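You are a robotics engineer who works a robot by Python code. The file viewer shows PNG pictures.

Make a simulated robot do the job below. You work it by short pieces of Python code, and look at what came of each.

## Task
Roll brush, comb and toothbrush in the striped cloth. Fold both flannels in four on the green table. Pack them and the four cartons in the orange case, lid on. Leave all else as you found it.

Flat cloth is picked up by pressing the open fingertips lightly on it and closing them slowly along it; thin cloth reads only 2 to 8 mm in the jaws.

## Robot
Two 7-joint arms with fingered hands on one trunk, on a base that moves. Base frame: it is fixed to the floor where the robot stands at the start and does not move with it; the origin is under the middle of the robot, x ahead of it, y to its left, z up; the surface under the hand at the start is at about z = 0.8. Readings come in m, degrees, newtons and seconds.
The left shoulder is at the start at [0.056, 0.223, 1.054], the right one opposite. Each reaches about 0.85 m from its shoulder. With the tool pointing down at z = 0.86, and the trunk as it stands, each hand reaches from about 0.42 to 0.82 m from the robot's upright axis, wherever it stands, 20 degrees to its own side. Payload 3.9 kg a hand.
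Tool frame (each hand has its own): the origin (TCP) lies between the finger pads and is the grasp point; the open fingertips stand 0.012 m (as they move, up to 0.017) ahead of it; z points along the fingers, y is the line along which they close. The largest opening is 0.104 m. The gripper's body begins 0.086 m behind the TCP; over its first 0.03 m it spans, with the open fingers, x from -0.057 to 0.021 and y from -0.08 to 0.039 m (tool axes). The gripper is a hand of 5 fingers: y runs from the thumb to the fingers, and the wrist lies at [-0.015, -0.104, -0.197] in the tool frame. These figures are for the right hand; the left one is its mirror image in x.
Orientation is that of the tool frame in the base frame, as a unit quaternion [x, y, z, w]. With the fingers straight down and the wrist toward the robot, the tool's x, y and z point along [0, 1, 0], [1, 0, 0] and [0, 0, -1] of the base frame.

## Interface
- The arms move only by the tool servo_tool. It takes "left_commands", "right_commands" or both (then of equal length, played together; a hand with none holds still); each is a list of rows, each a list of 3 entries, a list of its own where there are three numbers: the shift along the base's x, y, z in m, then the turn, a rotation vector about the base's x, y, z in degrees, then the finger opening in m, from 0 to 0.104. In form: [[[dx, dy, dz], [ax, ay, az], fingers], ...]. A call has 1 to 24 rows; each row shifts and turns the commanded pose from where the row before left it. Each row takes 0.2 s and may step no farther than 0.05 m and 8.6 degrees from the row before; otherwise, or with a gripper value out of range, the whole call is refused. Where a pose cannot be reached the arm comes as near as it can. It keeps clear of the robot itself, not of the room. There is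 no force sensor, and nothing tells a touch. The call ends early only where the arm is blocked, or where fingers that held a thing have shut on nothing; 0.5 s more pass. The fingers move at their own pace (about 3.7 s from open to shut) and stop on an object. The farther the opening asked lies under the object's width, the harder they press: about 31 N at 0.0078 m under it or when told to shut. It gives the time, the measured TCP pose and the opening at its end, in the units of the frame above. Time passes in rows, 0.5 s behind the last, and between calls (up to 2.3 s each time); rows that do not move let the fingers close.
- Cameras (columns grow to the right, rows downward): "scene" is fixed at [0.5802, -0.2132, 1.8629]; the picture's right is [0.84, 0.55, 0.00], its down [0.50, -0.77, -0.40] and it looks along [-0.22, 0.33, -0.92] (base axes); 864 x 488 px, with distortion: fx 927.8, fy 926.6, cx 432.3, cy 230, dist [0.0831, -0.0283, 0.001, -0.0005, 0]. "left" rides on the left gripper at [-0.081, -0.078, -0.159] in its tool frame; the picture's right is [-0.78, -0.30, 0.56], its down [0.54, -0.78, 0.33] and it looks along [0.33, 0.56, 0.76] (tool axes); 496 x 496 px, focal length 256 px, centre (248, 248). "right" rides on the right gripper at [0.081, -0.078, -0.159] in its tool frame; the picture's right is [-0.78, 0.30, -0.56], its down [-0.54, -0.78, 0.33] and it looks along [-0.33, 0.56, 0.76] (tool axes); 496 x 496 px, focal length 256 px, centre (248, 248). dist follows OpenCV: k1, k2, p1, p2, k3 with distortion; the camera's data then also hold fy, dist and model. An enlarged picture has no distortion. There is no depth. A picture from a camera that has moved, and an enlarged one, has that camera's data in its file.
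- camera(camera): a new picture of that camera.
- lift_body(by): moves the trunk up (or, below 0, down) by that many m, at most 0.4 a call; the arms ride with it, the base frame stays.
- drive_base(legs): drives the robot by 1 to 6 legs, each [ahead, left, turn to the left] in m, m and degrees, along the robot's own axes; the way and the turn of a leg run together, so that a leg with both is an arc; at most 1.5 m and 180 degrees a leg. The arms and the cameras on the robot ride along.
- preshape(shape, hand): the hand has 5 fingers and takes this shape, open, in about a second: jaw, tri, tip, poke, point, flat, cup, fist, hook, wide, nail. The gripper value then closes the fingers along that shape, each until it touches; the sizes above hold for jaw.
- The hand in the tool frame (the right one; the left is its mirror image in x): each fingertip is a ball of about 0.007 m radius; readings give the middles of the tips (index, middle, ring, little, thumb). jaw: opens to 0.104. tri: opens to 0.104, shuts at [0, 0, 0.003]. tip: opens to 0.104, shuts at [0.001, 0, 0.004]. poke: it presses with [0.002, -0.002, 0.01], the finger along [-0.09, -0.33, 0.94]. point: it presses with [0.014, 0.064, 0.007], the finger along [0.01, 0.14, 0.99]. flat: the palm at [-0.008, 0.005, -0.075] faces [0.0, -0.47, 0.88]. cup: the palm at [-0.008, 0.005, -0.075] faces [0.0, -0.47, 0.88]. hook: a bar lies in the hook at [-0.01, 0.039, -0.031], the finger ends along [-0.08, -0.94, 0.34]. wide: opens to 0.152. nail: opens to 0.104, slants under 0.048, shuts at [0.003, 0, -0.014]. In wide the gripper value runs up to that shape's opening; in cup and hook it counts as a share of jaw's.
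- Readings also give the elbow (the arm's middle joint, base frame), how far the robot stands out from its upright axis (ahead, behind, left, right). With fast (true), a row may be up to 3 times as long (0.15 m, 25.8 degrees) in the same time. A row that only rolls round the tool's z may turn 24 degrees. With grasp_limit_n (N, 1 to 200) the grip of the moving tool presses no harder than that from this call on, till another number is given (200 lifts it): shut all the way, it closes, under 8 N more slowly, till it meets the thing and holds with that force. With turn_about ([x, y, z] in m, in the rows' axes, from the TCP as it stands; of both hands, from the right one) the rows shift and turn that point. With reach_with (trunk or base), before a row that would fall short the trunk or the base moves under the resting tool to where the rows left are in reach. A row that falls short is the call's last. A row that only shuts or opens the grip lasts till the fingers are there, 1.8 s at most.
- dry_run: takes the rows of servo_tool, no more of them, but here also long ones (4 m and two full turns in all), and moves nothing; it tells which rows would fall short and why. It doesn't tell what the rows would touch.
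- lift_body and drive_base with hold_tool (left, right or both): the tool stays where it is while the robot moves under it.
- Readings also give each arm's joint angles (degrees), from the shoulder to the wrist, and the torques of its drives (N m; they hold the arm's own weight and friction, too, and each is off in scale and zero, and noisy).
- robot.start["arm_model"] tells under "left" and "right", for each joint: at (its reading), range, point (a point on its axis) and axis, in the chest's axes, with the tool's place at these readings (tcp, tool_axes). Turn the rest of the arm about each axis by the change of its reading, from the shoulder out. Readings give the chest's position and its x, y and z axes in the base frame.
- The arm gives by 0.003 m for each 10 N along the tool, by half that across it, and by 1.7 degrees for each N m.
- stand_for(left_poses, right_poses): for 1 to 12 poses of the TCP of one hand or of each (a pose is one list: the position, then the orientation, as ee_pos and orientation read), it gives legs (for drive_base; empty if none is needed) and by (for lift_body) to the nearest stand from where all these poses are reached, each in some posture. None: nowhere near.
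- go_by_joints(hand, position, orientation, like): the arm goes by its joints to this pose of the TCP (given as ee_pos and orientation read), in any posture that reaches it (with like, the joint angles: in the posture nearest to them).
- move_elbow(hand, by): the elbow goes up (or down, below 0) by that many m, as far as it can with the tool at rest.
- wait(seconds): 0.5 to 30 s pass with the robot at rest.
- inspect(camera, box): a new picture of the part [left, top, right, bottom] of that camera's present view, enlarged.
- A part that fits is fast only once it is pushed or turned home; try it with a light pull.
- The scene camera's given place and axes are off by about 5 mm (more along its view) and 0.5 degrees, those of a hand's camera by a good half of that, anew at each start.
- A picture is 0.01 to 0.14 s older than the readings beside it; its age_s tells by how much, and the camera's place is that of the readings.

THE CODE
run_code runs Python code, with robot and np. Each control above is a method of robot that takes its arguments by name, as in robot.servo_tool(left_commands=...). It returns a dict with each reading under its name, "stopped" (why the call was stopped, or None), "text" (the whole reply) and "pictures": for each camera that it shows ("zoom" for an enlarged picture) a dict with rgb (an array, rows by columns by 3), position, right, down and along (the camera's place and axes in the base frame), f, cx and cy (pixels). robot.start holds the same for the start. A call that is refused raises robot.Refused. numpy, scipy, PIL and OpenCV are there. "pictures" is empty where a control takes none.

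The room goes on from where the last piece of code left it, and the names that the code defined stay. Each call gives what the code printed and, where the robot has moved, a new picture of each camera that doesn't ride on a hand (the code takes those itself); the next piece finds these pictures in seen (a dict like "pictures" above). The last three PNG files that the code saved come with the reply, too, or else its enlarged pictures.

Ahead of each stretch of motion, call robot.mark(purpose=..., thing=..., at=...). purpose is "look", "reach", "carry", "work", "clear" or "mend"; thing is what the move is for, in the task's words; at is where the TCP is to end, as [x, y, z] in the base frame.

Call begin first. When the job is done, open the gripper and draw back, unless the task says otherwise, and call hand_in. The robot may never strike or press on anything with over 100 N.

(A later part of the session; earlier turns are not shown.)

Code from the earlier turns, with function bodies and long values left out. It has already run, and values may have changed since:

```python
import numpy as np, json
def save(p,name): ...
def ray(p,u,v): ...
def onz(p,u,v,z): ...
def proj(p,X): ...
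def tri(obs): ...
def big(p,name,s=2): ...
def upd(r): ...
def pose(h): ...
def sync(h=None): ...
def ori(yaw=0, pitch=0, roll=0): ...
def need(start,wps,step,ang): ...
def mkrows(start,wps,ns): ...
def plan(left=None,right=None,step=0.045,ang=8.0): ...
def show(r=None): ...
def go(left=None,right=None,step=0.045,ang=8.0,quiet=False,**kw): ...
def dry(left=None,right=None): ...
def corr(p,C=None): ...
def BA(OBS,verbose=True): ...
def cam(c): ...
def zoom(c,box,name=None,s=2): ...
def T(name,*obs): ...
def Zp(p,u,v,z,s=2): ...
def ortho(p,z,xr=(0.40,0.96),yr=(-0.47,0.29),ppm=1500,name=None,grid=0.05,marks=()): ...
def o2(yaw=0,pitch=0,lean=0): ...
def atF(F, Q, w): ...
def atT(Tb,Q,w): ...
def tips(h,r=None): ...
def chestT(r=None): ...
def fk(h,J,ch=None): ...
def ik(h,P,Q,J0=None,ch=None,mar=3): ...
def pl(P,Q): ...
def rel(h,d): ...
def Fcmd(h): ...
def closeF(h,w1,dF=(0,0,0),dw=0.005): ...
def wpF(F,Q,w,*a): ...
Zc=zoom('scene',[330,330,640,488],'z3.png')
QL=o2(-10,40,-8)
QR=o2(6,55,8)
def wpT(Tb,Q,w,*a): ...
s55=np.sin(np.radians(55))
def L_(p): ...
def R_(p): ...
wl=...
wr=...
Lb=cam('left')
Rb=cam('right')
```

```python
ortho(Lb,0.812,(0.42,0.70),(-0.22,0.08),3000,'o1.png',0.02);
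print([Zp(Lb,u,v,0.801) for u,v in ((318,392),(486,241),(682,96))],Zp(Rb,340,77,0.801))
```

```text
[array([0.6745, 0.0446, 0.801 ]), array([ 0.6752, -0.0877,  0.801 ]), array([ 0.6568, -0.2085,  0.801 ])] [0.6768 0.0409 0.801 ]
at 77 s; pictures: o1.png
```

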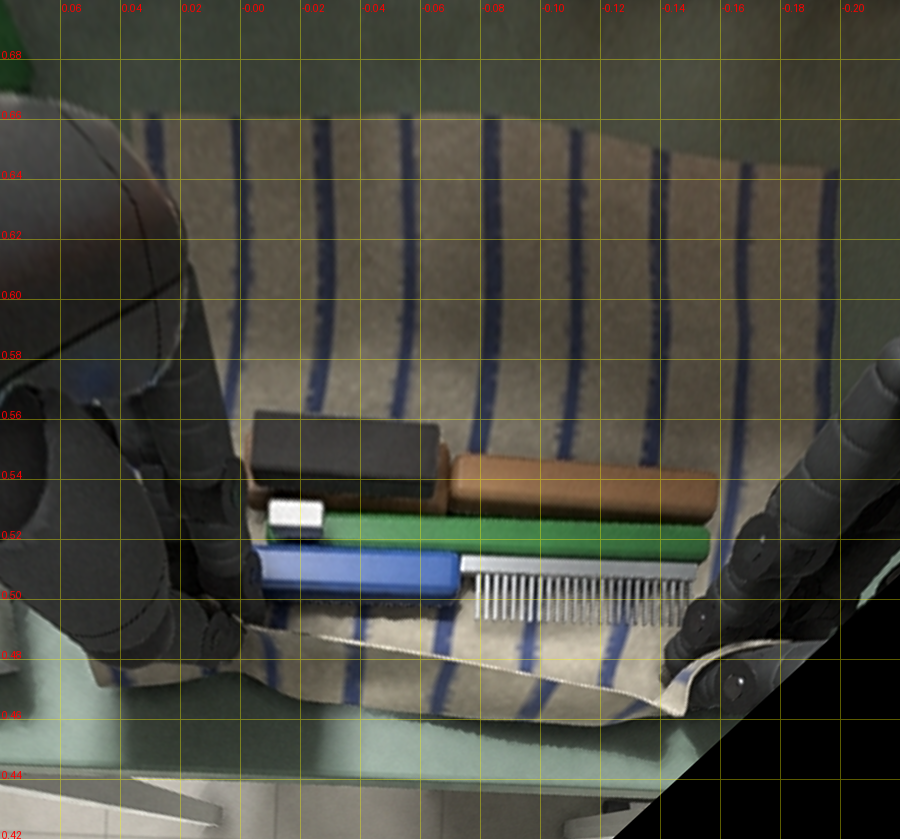

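```python
wl=[wpF([0.495,0.003,0.828],L_(-6),0),wpF([0.512,0.005,0.838],L_(-16),0),wpF([0.530,0.006,0.836],L_(-26),0),wpF([0.544,0.006,0.8325],L_(-33),0)]
wr=[wpF([0.482,-0.154,0.828],R_(-6),0),wpF([0.503,-0.157,0.836],R_(-16),0),wpF([0.524,-0.159,0.831],R_(-26),0),wpF([0.540,-0.160,0.8245],R_(-33),0)]
r=go(left=wl,right=wr,step=0.012)
print(tips('left'));print(tips('right'))
Lb=cam('left');big(Lb,'left.png');Rb=cam('right');big(Rb,'right.png')
ortho(Lb,0.815,(0.42,0.70),(-0.22,0.08),3000,'o1.png',0.02);
```

```text
left [0.5404 0.0079 0.8395] err mm [-0.   0.7 -0.1] deg [-0.1 -0.2 -0.2] w 0.0 J [80.3, 4.6, -81.0, 36.9, 80.5, -78.1, 25.7] elb [0.296, 0.19, 1.093]
right [ 0.5358 -0.1614  0.8313] err mm [-0.6 -0.5 -0.3] deg [ 0.  -0.1 -0. ] w 0.0 J [85.6, 16.6, -98.7, 47.6, 96.2, -70.6, 28.7] elb [0.291, -0.337, 1.118]
t 79.9 base [-0.0475, -0.039, -0.2] chest [-0.0617, -0.0403, 1.1624]
[[0.5398 0.0008 0.8353]
 [0.5417 0.0185 0.8335]
 [0.5433 0.0347 0.8367]
 [0.5521 0.0515 0.8437]
 [0.5344 0.0086 0.8412]]
[[ 0.5359 -0.1555  0.8259]
 [ 0.5349 -0.1725  0.8267]
 [ 0.5359 -0.1883  0.8293]
 [ 0.5452 -0.2042  0.8357]
 [ 0.53   -0.1624  0.8322]]
at 80 s; pictures: scene, left.png, right.png, o1.png
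```

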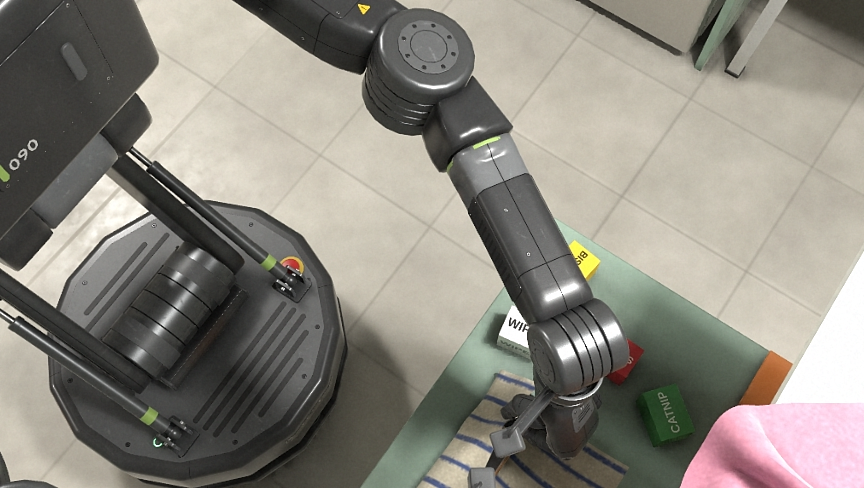

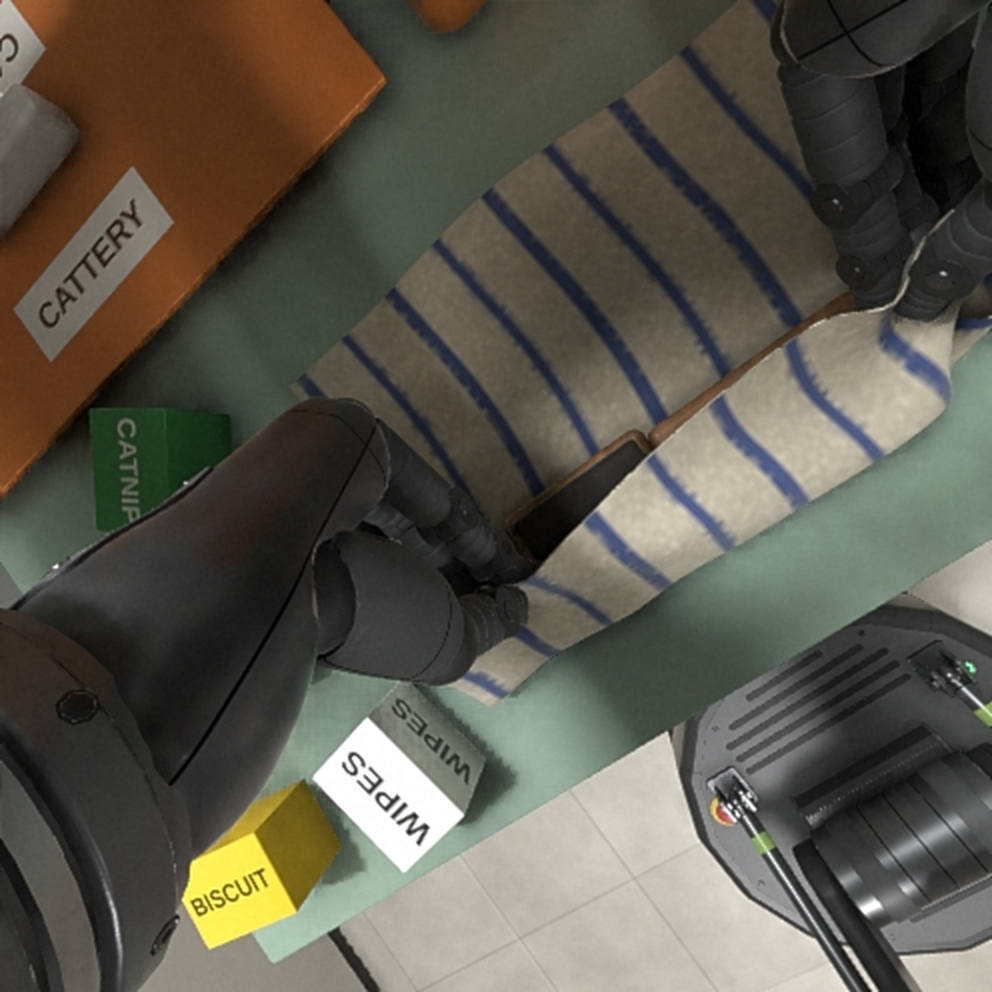

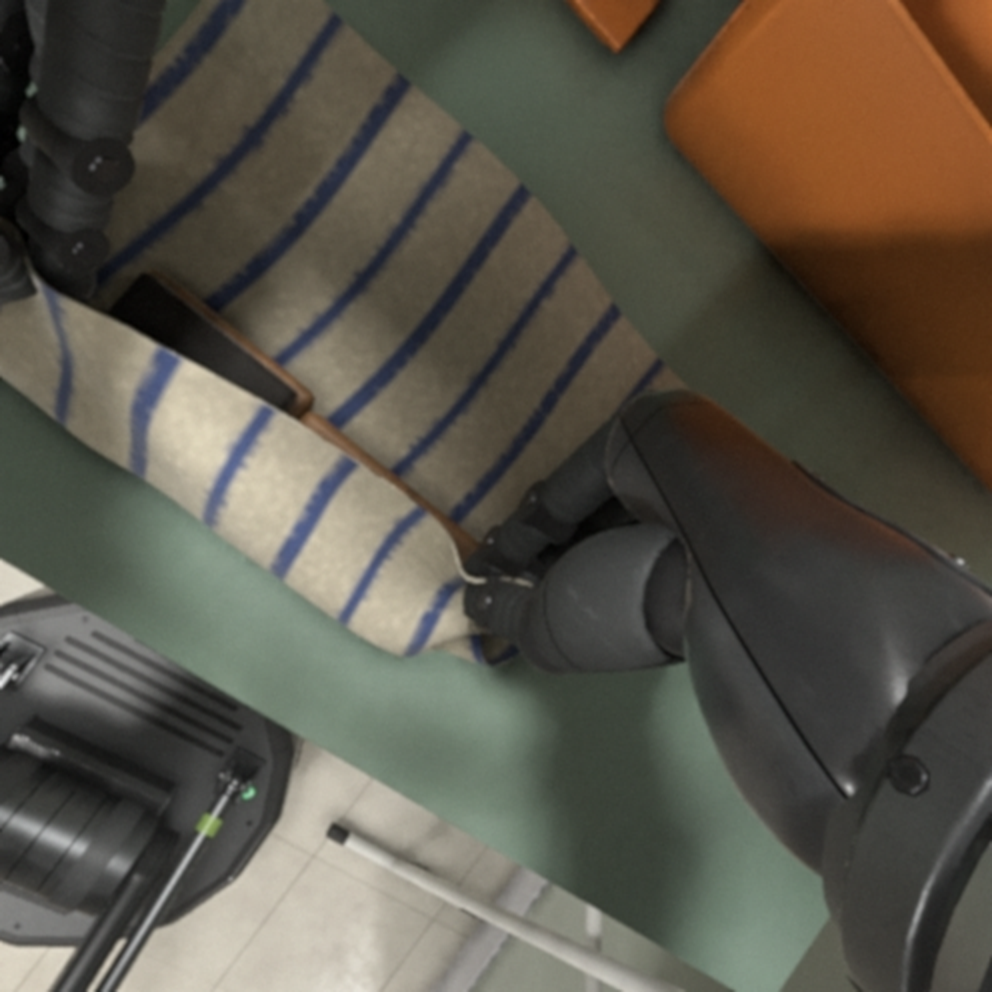

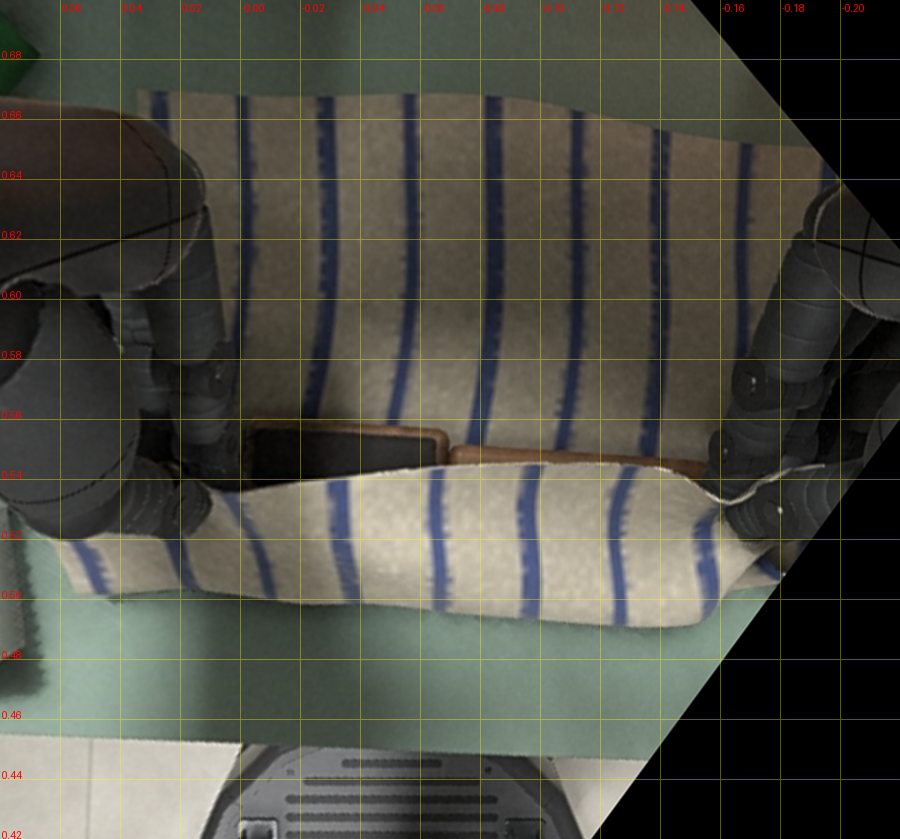

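```python
wl=[wpT([0.535,0.007,0.838],L_(-28),0.012,None,2),wpT([0.540,0.005,0.8325],L_(-18),0.022,None,2),wpT([0.556,0.005,0.8315],L_(-12),0.028,0.008),wpT([0.572,0.005,0.842],L_(-7),0.03),wpT([0.625,0.004,0.835],o2(-6,0,-5),0.03)]
wr=[wpT([0.531,-0.160,0.830],R_(-28),0.012,None,2),wpT([0.534,-0.158,0.8245],R_(-18),0.022,None,2),wpT([0.550,-0.158,0.8235],R_(-12),0.028,0.008),wpT([0.562,-0.162,0.838],R_(-7),0.03),wpT([0.608,-0.172,0.835],o2(-1,0,5),0.03)]
robot.mark(purpose="clear",thing="striped cloth",at=list(wr[-1][0]))
r=go(left=wl,right=wr)
Lb=cam('left');big(Lb,'left.png');Rb=cam('right');big(Rb,'right.png')
ortho(Lb,0.801,(0.44,0.72),(-0.22,0.08),3000,'o1.png',0.02);
```

```text
left [0.6465 0.0026 0.8386] err mm [-0.4  0.6  0.6] deg [ 0.1 -0.1 -0.1] w 0.03 J [78.5, 8.1, -85.1, 44.7, 58.4, -48.7, 41.0] elb [0.292, 0.209, 1.082]
right [ 0.6293 -0.1732  0.8391] err mm [-0.7 -0.6  1.1] deg [ 0.3 -0.2 -0.2] w 0.03 J [87.1, 22.2, -105.0, 60.9, 64.7, -43.4, 57.9] elb [0.283, -0.369, 1.126]
t 82.6 base [-0.0475, -0.039, -0.2] chest [-0.0621, -0.0402, 1.1629]
at 83 s; pictures: scene, left.png, right.png, o1.png
```

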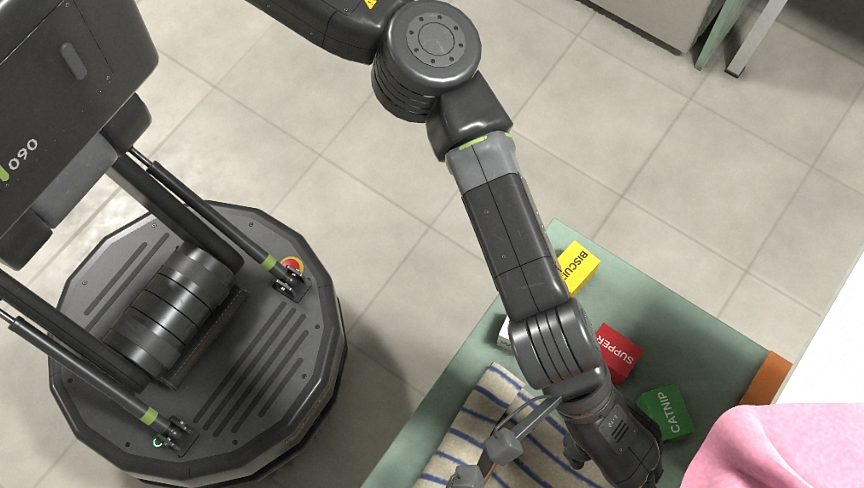

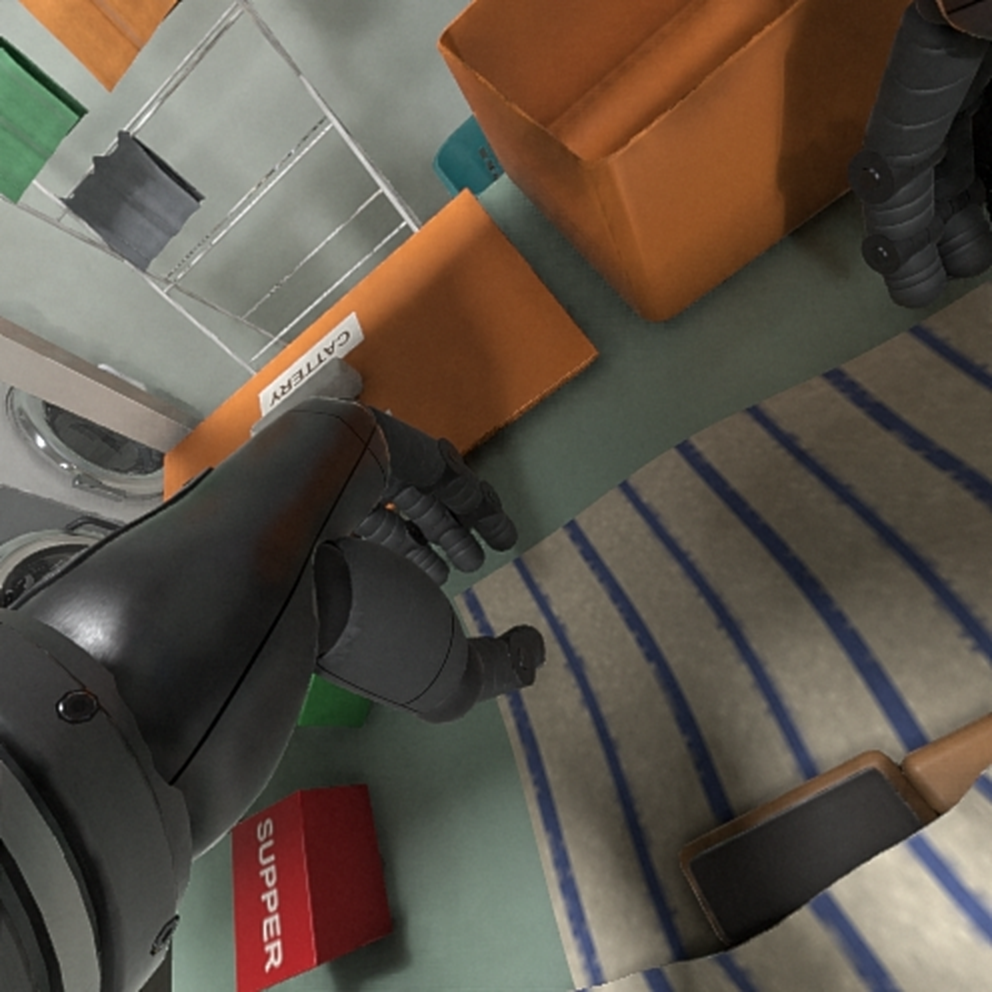

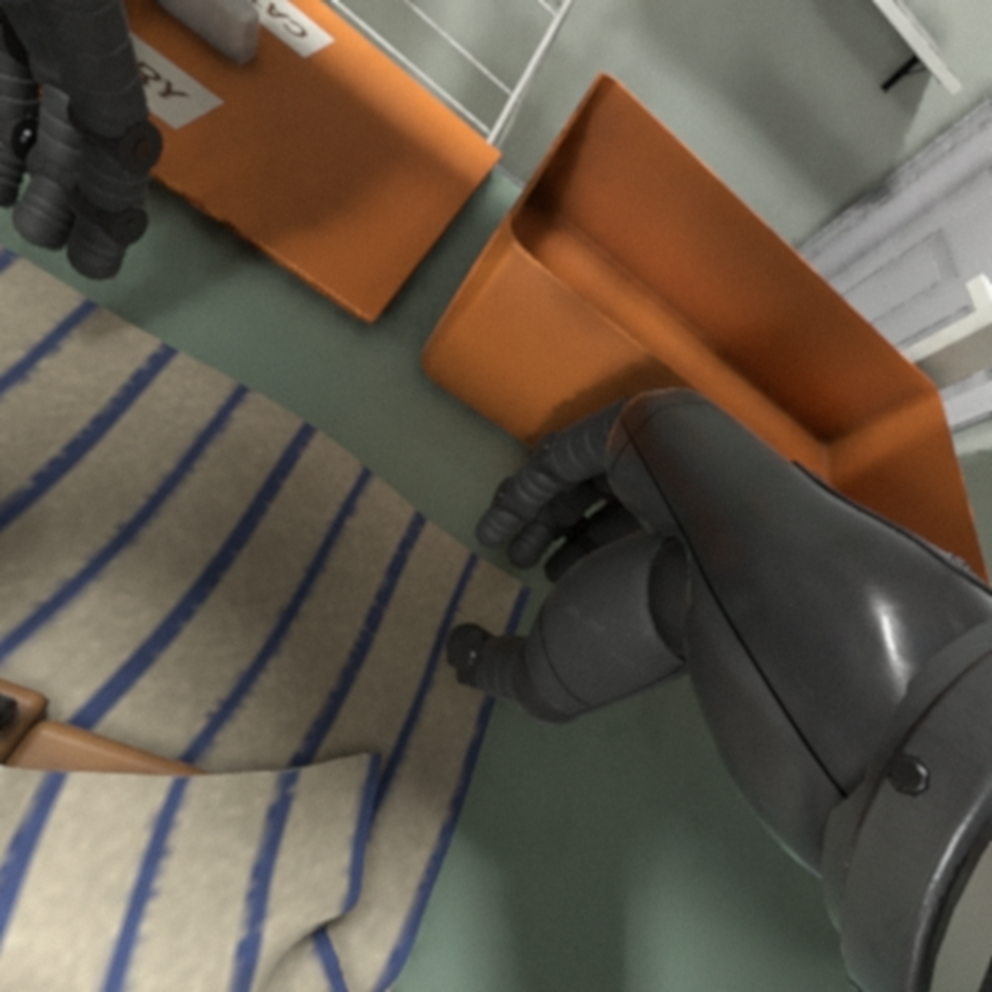

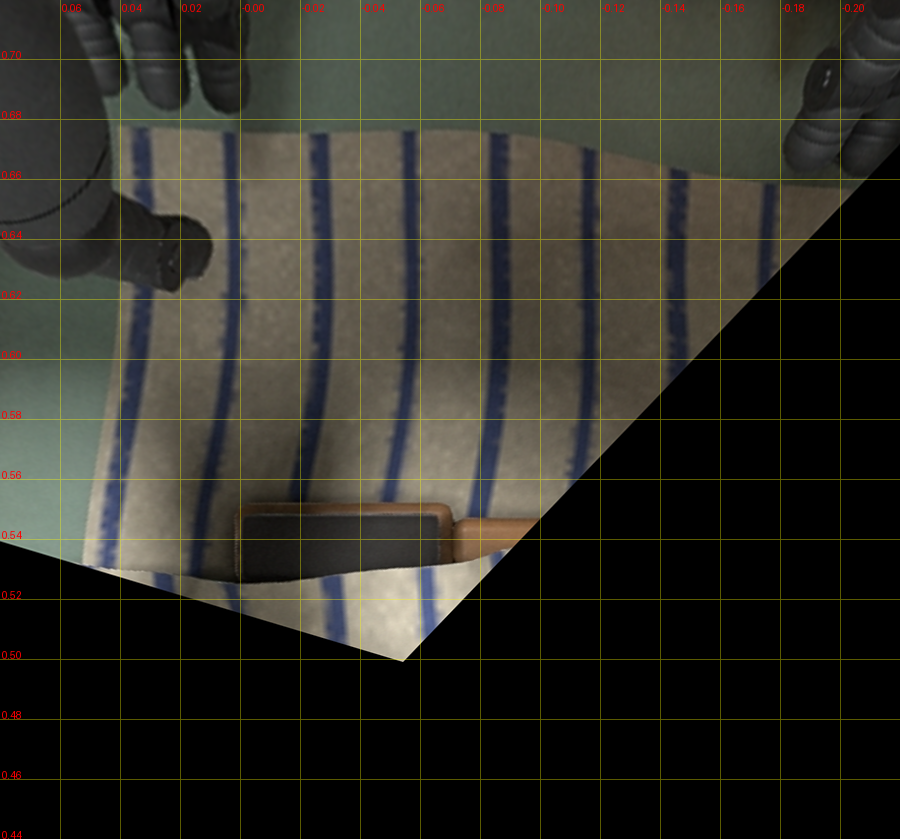

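```python
Zc=zoom('scene',[380,340,640,488],'z3.png')
ortho(Zc,0.812,(0.42,0.70),(-0.16,0.10),3000,'o1.png',0.02);
ortho(Rb,0.812,(0.44,0.72),(-0.24,0.02),3000,'o2.png',0.02);
```

```text
at 83 s; pictures: z3.png, o1.png, o2.png
```

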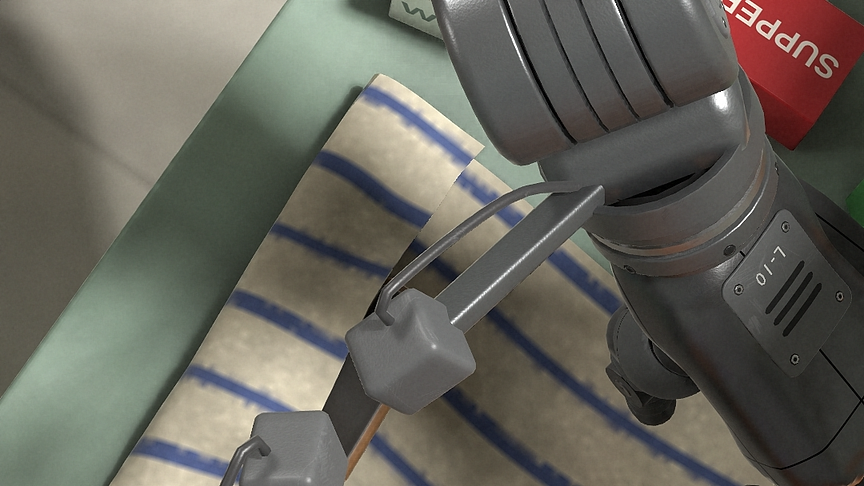

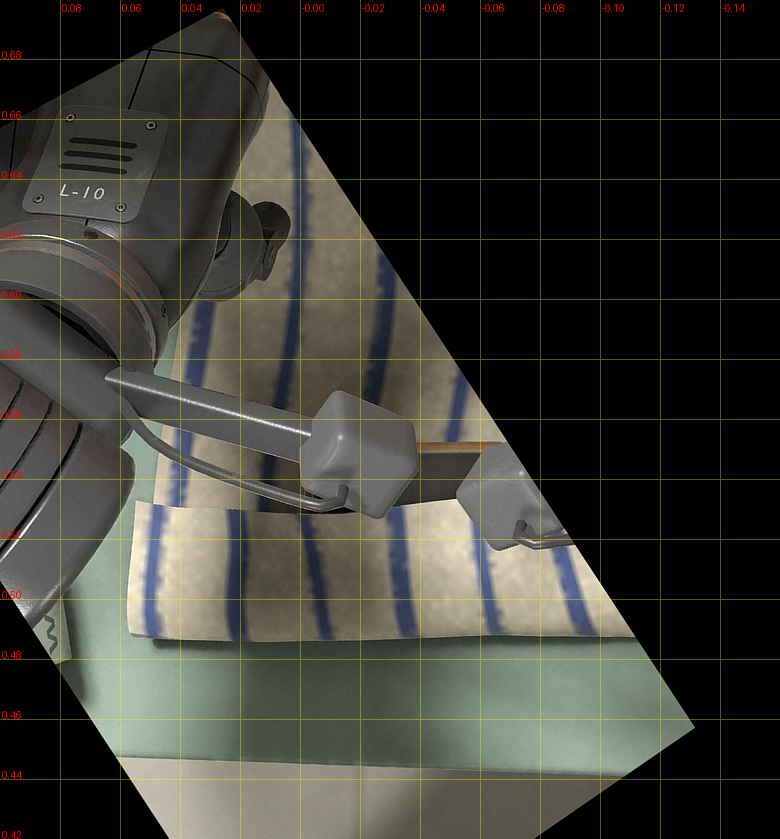

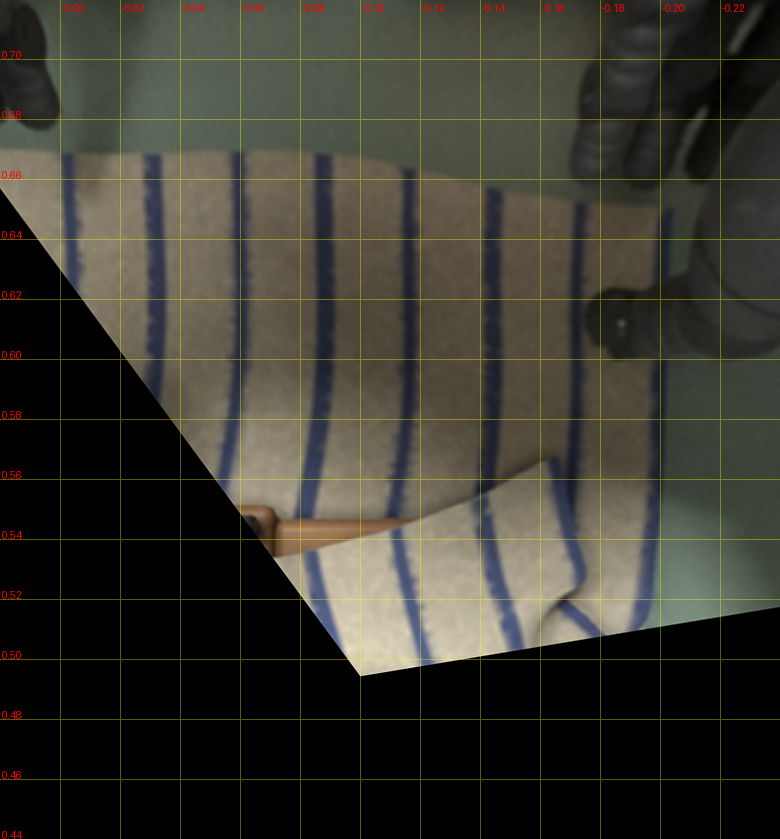

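```python
QL=o2(-5,3,-5);QR=o2(-1,3,5)
w0=0.026
pL=np.array([0.672-w0/2-0.007,0.002,0.809]);pR=np.array([0.655-w0/2-0.007,-0.172,0.809])
robot.mark(purpose="reach",thing="striped cloth",at=list(pR))
r=go(left=[(pL+[0,0,0.008],QL,w0),(pL,QL,w0,0.004)],right=[(pR+[0,0,0.008],QR,w0),(pR,QR,w0,0.004)])
print(tips('left'));print(tips('right'))
wl=[];wr=[]
for w in (0.022,0.018,0.014,0.009,0.004,0.0):
    wl.append((pL+[-(w0-w)/2,0,0],None,w));wr.append((pR+[-(w0-w)/2,0,0],None,w))
robot.mark(purpose="work",thing="striped cloth",at=list(wr[-1][0]))
r=go(left=wl+[(None,None,0.0)],right=wr+[(None,None,0.0)],grasp_limit_n=15)
print(tips('left'));print(tips('right'))
Lb=cam('left');big(Lb,'left.png');Rb=cam('right');big(Rb,'right.png')
```

```text
left [0.652  0.0022 0.8129] err mm [0.  0.2 3.9] deg [ 0.1 -0.1  0. ] w 0.0262 J [76.6, 7.2, -88.6, 42.8, 55.1, -42.8, 45.8] elb [0.29, 0.204, 1.071]
right [ 0.6353 -0.1721  0.8119] err mm [ 0.3 -0.1  2.9] deg [ 0.1 -0.5 -0.1] w 0.0251 J [84.8, 20.8, -107.9, 58.9, 58.7, -38.2, 63.7] elb [0.284, -0.362, 1.112]
t 83.6 base [-0.0475, -0.039, -0.2] chest [-0.063, -0.0402, 1.1626]
[[ 0.6712 -0.0051  0.8101]
 [ 0.6732  0.0111  0.8092]
 [ 0.6744  0.0276  0.8116]
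 [ 0.677   0.0434  0.823 ]
 [ 0.6342  0.0036  0.8094]]
[[ 0.6547 -0.166   0.8096]
 [ 0.6532 -0.1833  0.8091]
 [ 0.6517 -0.1992  0.8106]
 [ 0.6532 -0.2164  0.8215]
 [ 0.6217 -0.1714  0.8104]]
left [0.6383 0.002  0.8133] err mm [-0.7  0.   4.3] deg [ 0.1 -0.5 -0.1] w 0.0 J [76.4, 10.2, -89.2, 49.7, 51.7, -44.6, 50.8] elb [0.288, 0.221, 1.07]
right [ 0.6229 -0.1709  0.8139] err mm [0.9 1.1 4.9] deg [ 0.2 -0.7 -0.1] w 0.0 J [85.2, 22.8, -107.9, 63.8, 55.3, -39.6, 67.5] elb [0.281, -0.373, 1.114]
t 85.7 base [-0.0474, -0.039, -0.2] chest [-0.0638, -0.0401, 1.1625]
[[ 0.6432 -0.0047  0.8093]
 [ 0.644   0.0116  0.8086]
 [ 0.6417  0.0291  0.8107]
 [ 0.6444  0.0456  0.8213]
 [ 0.6332  0.0023  0.8094]]
[[ 0.6274 -0.1635  0.8107]
 [ 0.625  -0.1823  0.809 ]
 [ 0.6223 -0.1978  0.8117]
 [ 0.623  -0.2147  0.8219]
 [ 0.6181 -0.1714  0.8092]]
at 86 s; pictures: scene, left.png, right.png
```

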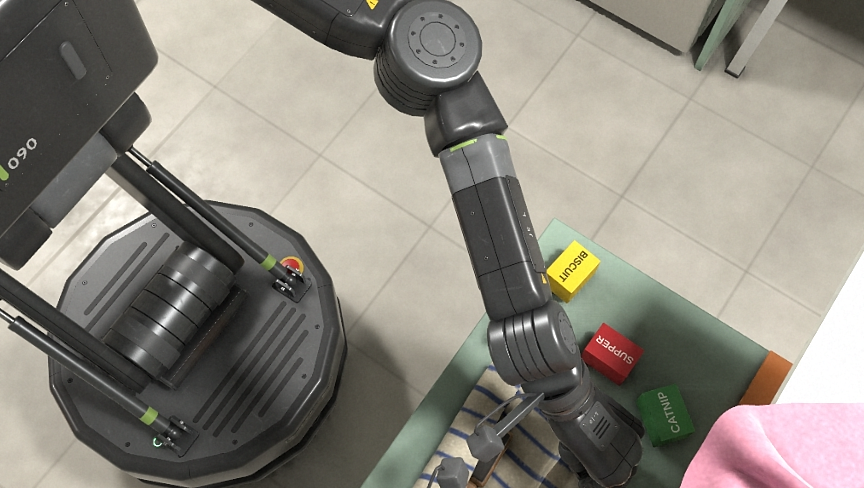

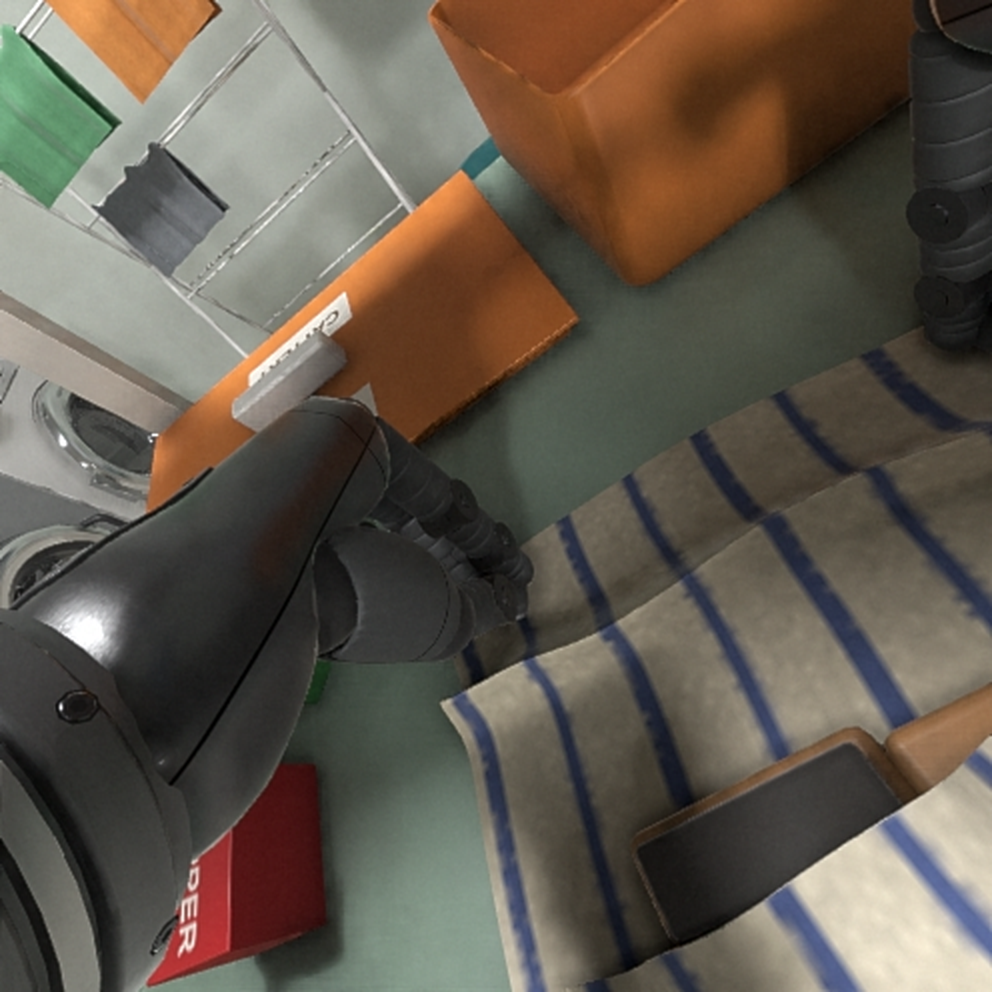

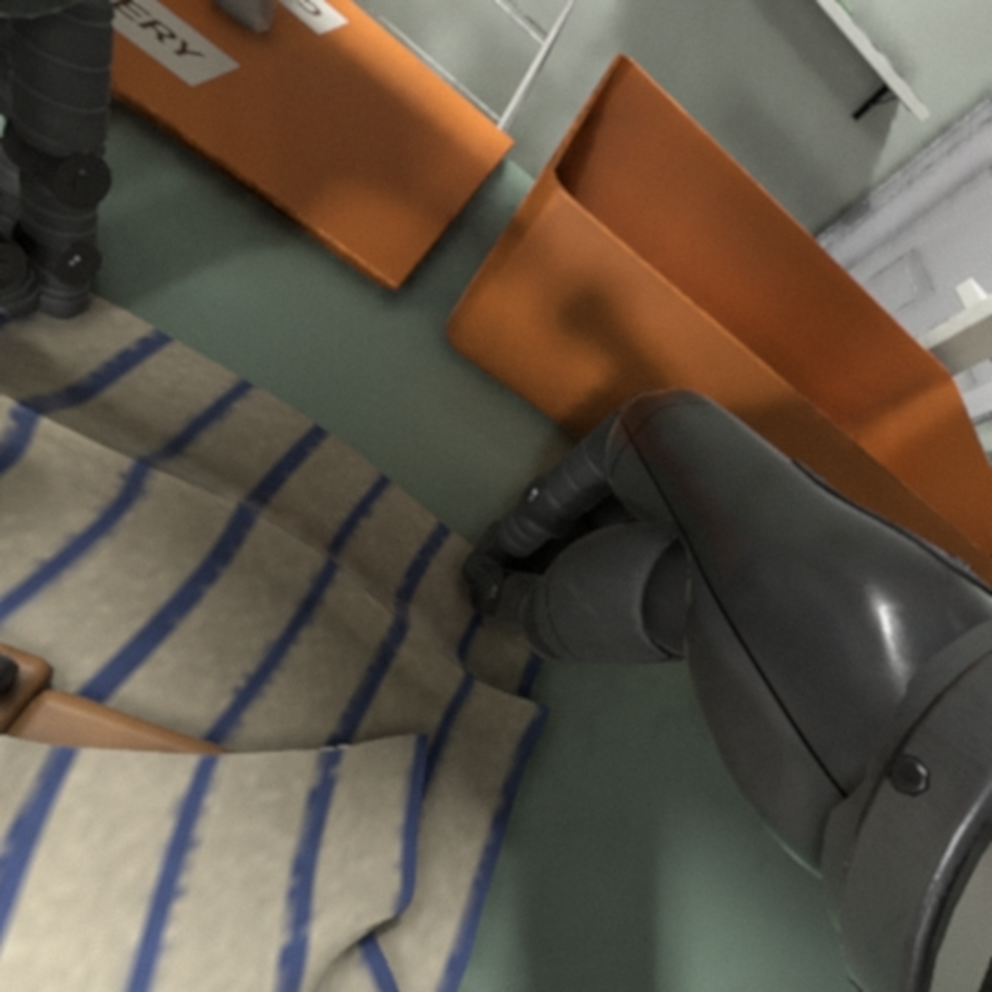

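```python
robot.mark(purpose="mend",thing="striped cloth",at=[0.62,-0.172,0.835])
r=go(left=[([0.638,0.002,0.826],None,0.004,0.012),([0.636,0.002,0.836],None,0.034,None,4)],right=[([0.622,-0.172,0.826],None,0.004,0.012),([0.619,-0.172,0.836],None,0.034,None,4)])
Lb=cam('left');big(Lb,'left.png');Rb=cam('right');big(Rb,'right.png')
ortho(Lb,0.801,(0.46,0.72),(-0.22,0.08),3000,'o1.png',0.02);
```

```text
left [0.6357 0.003  0.8362] err mm [-0.3  1.   0.2] deg [ 0.2 -0.1  0. ] w 0.034 J [78.2, 12.2, -88.2, 54.3, 51.7, -48.1, 51.8] elb [0.289, 0.233, 1.08]
right [ 0.6182 -0.1727  0.8366] err mm [-0.8 -0.7  0.6] deg [ 0.1 -0.4 -0.2] w 0.0334 J [87.5, 25.0, -106.9, 68.1, 55.9, -42.7, 67.4] elb [0.278, -0.384, 1.127]
t 87.8 base [-0.0475, -0.039, -0.2] chest [-0.0619, -0.0403, 1.1624]
at 88 s; pictures: scene, left.png, right.png, o1.png
```

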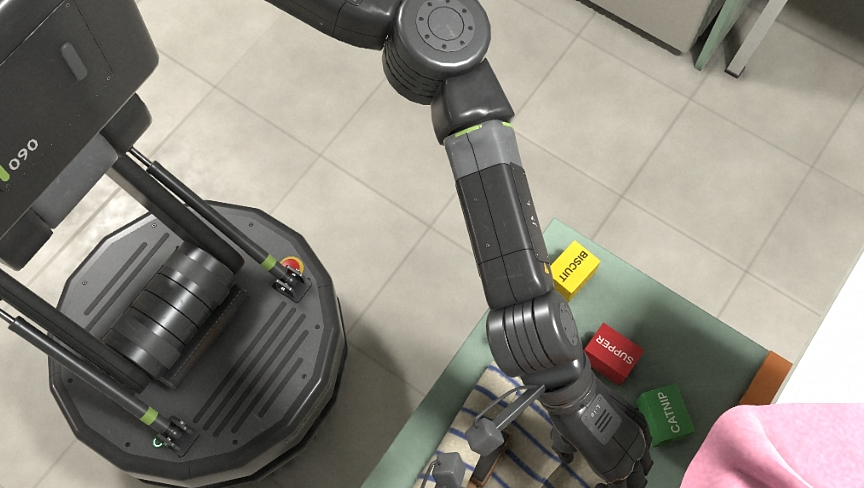

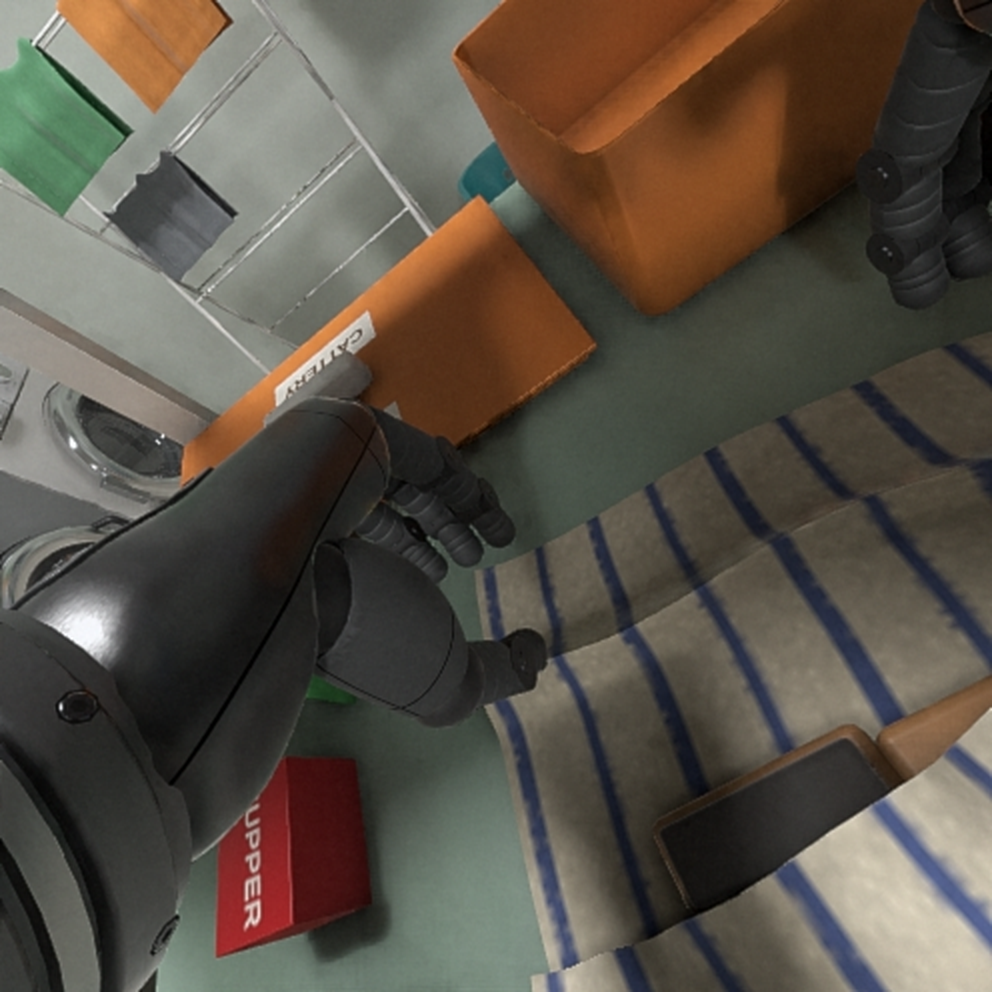

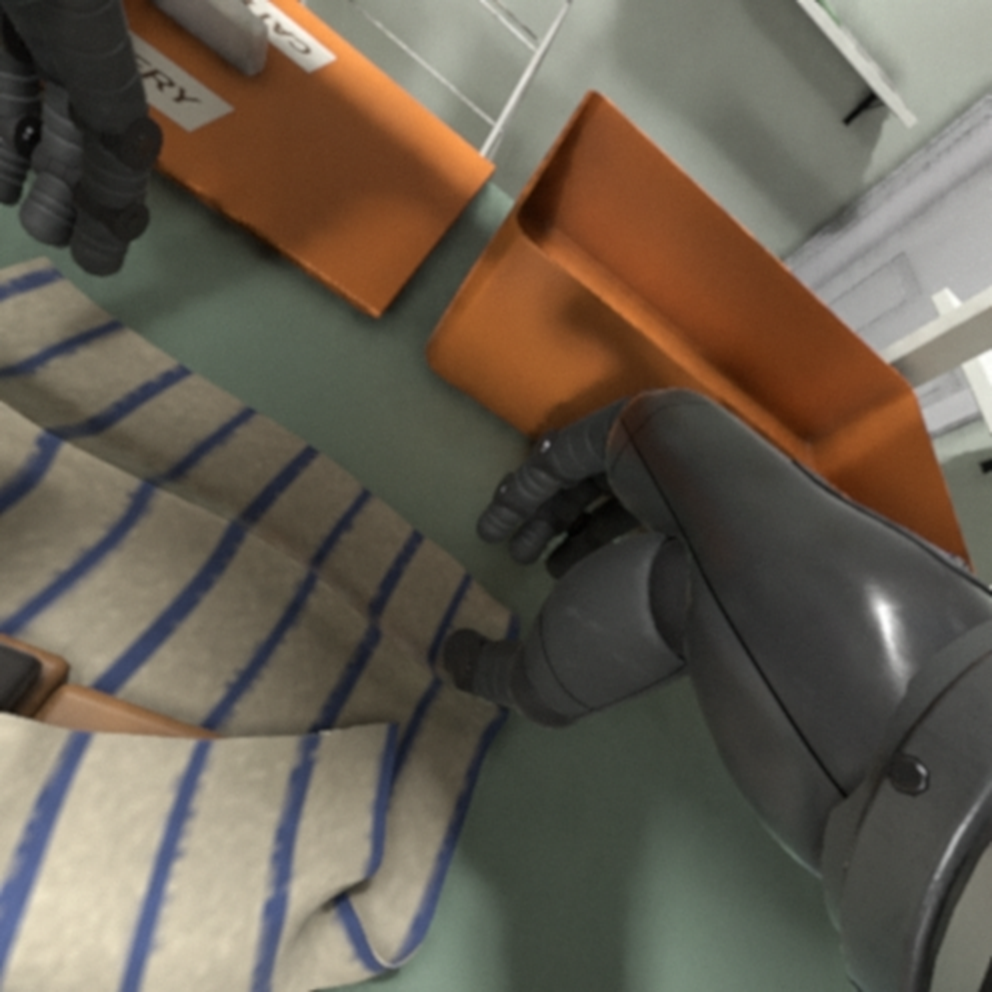

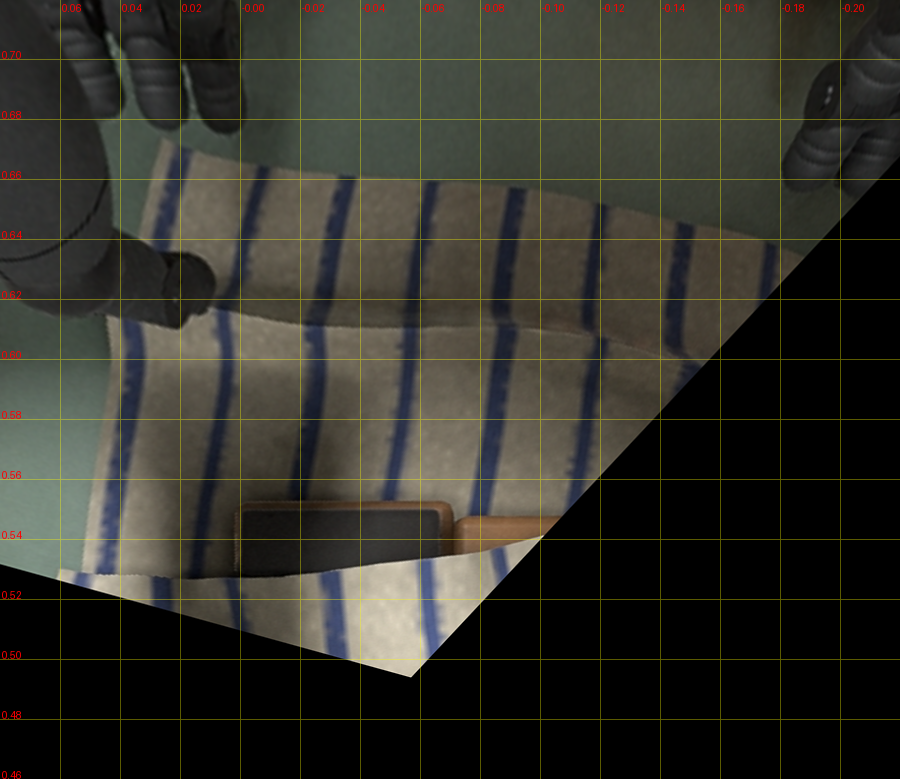

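```python
print(Zp(Rb,441,677,0.815),Zp(Rb,468,577,0.801),Zp(Rb,515,615,0.801),Zp(Lb,558,655,0.818),Zp(Lb,541,548,0.801))
QL=o2(-2,2,-5);QR=o2(-4,2,5)
wL0=0.043;wR0=0.040
TL=np.array([0.606,0.000,0.8065]);TR=np.array([0.581,-0.170,0.8065])
r=go(left=[wpT(TL+[0,0,0.02],QL,wL0,None,2),wpT(TL,QL,wL0,0.005)],right=[wpT(TR+[0,0,0.02],QR,wR0,None,2),wpT(TR,QR,wR0,0.005)])
print(tips('left'));print(tips('right'))
wl=[wpT(TL,QL,w) for w in np.linspace(wL0,0.018,6)[1:]];wr=[wpT(TR,QR,w) for w in np.linspace(wR0,0.018,6)[1:]]
r=go(left=wl,right=wr)
print(tips('left'));print(tips('right'))
Lb=cam('left');big(Lb,'left.png');Rb=cam('right');big(Rb,'right.png')
```

```text
[ 0.5875 -0.1744  0.815 ] [ 0.6367 -0.1771  0.801 ] [ 0.6307 -0.2046  0.801 ] [ 0.6105 -0.0001  0.818 ] [ 0.6635 -0.009   0.801 ]
left [ 0.634  -0.0004  0.8132] err mm [-0.4  0.3  2.7] deg [ 0.2 -0.4 -0.1] w 0.0424 J [76.1, 9.6, -88.4, 50.4, 49.4, -47.8, 54.7] elb [0.288, 0.218, 1.069]
right [ 0.6065 -0.1724  0.8135] err mm [-1.3 -0.3  3.1] deg [ 0. -0.  0.] w 0.0393 J [85.7, 24.2, -108.1, 68.3, 53.4, -43.8, 72.9] elb [0.278, -0.38, 1.1179]
t 89.3 base [-0.0475, -0.039, -0.2] chest [-0.0633, -0.0402, 1.1632]
[[ 0.6619 -0.0081  0.8118]
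 [ 0.6626  0.0094  0.8093]
 [ 0.6639  0.0259  0.8126]
 [ 0.6658  0.0419  0.8231]
 [ 0.6048  0.0015  0.8092]]
[[ 0.6335 -0.1679  0.8105]
 [ 0.633  -0.1843  0.8091]
 [ 0.6319 -0.2008  0.8122]
 [ 0.6324 -0.2178  0.8227]
 [ 0.5785 -0.1705  0.8088]]
left [ 0.6217 -0.0002  0.8128] err mm [-0.2  0.1  2.8] deg [ 0.2 -0.4 -0.1] w 0.0192 J [75.8, 11.9, -88.6, 55.8, 47.2, -49.5, 58.1] elb [0.286, 0.231, 1.067]
right [ 0.5964 -0.1718  0.8108] err mm [-0.4 -0.4  0.8] deg [-0.1 -0.1  0. ] w 0.0177 J [85.6, 25.4, -108.2, 71.5, 50.9, -44.9, 75.5] elb [0.275, -0.387, 1.118]
t 90.7 base [-0.0474, -0.039, -0.2] chest [-0.063, -0.0402, 1.1631]
[[ 0.6367 -0.0069  0.8095]
 [ 0.6379  0.0101  0.8077]
 [ 0.6397  0.0267  0.8109]
 [ 0.6417  0.0418  0.822 ]
 [ 0.6049  0.0006  0.8097]]
[[ 0.6062 -0.1668  0.8103]
 [ 0.6087 -0.183   0.8083]
 [ 0.6082 -0.1996  0.8087]
 [ 0.6093 -0.2172  0.8197]
 [ 0.5954 -0.1696  0.8131]]
at 92 s; pictures: scene, left.png, right.png
```

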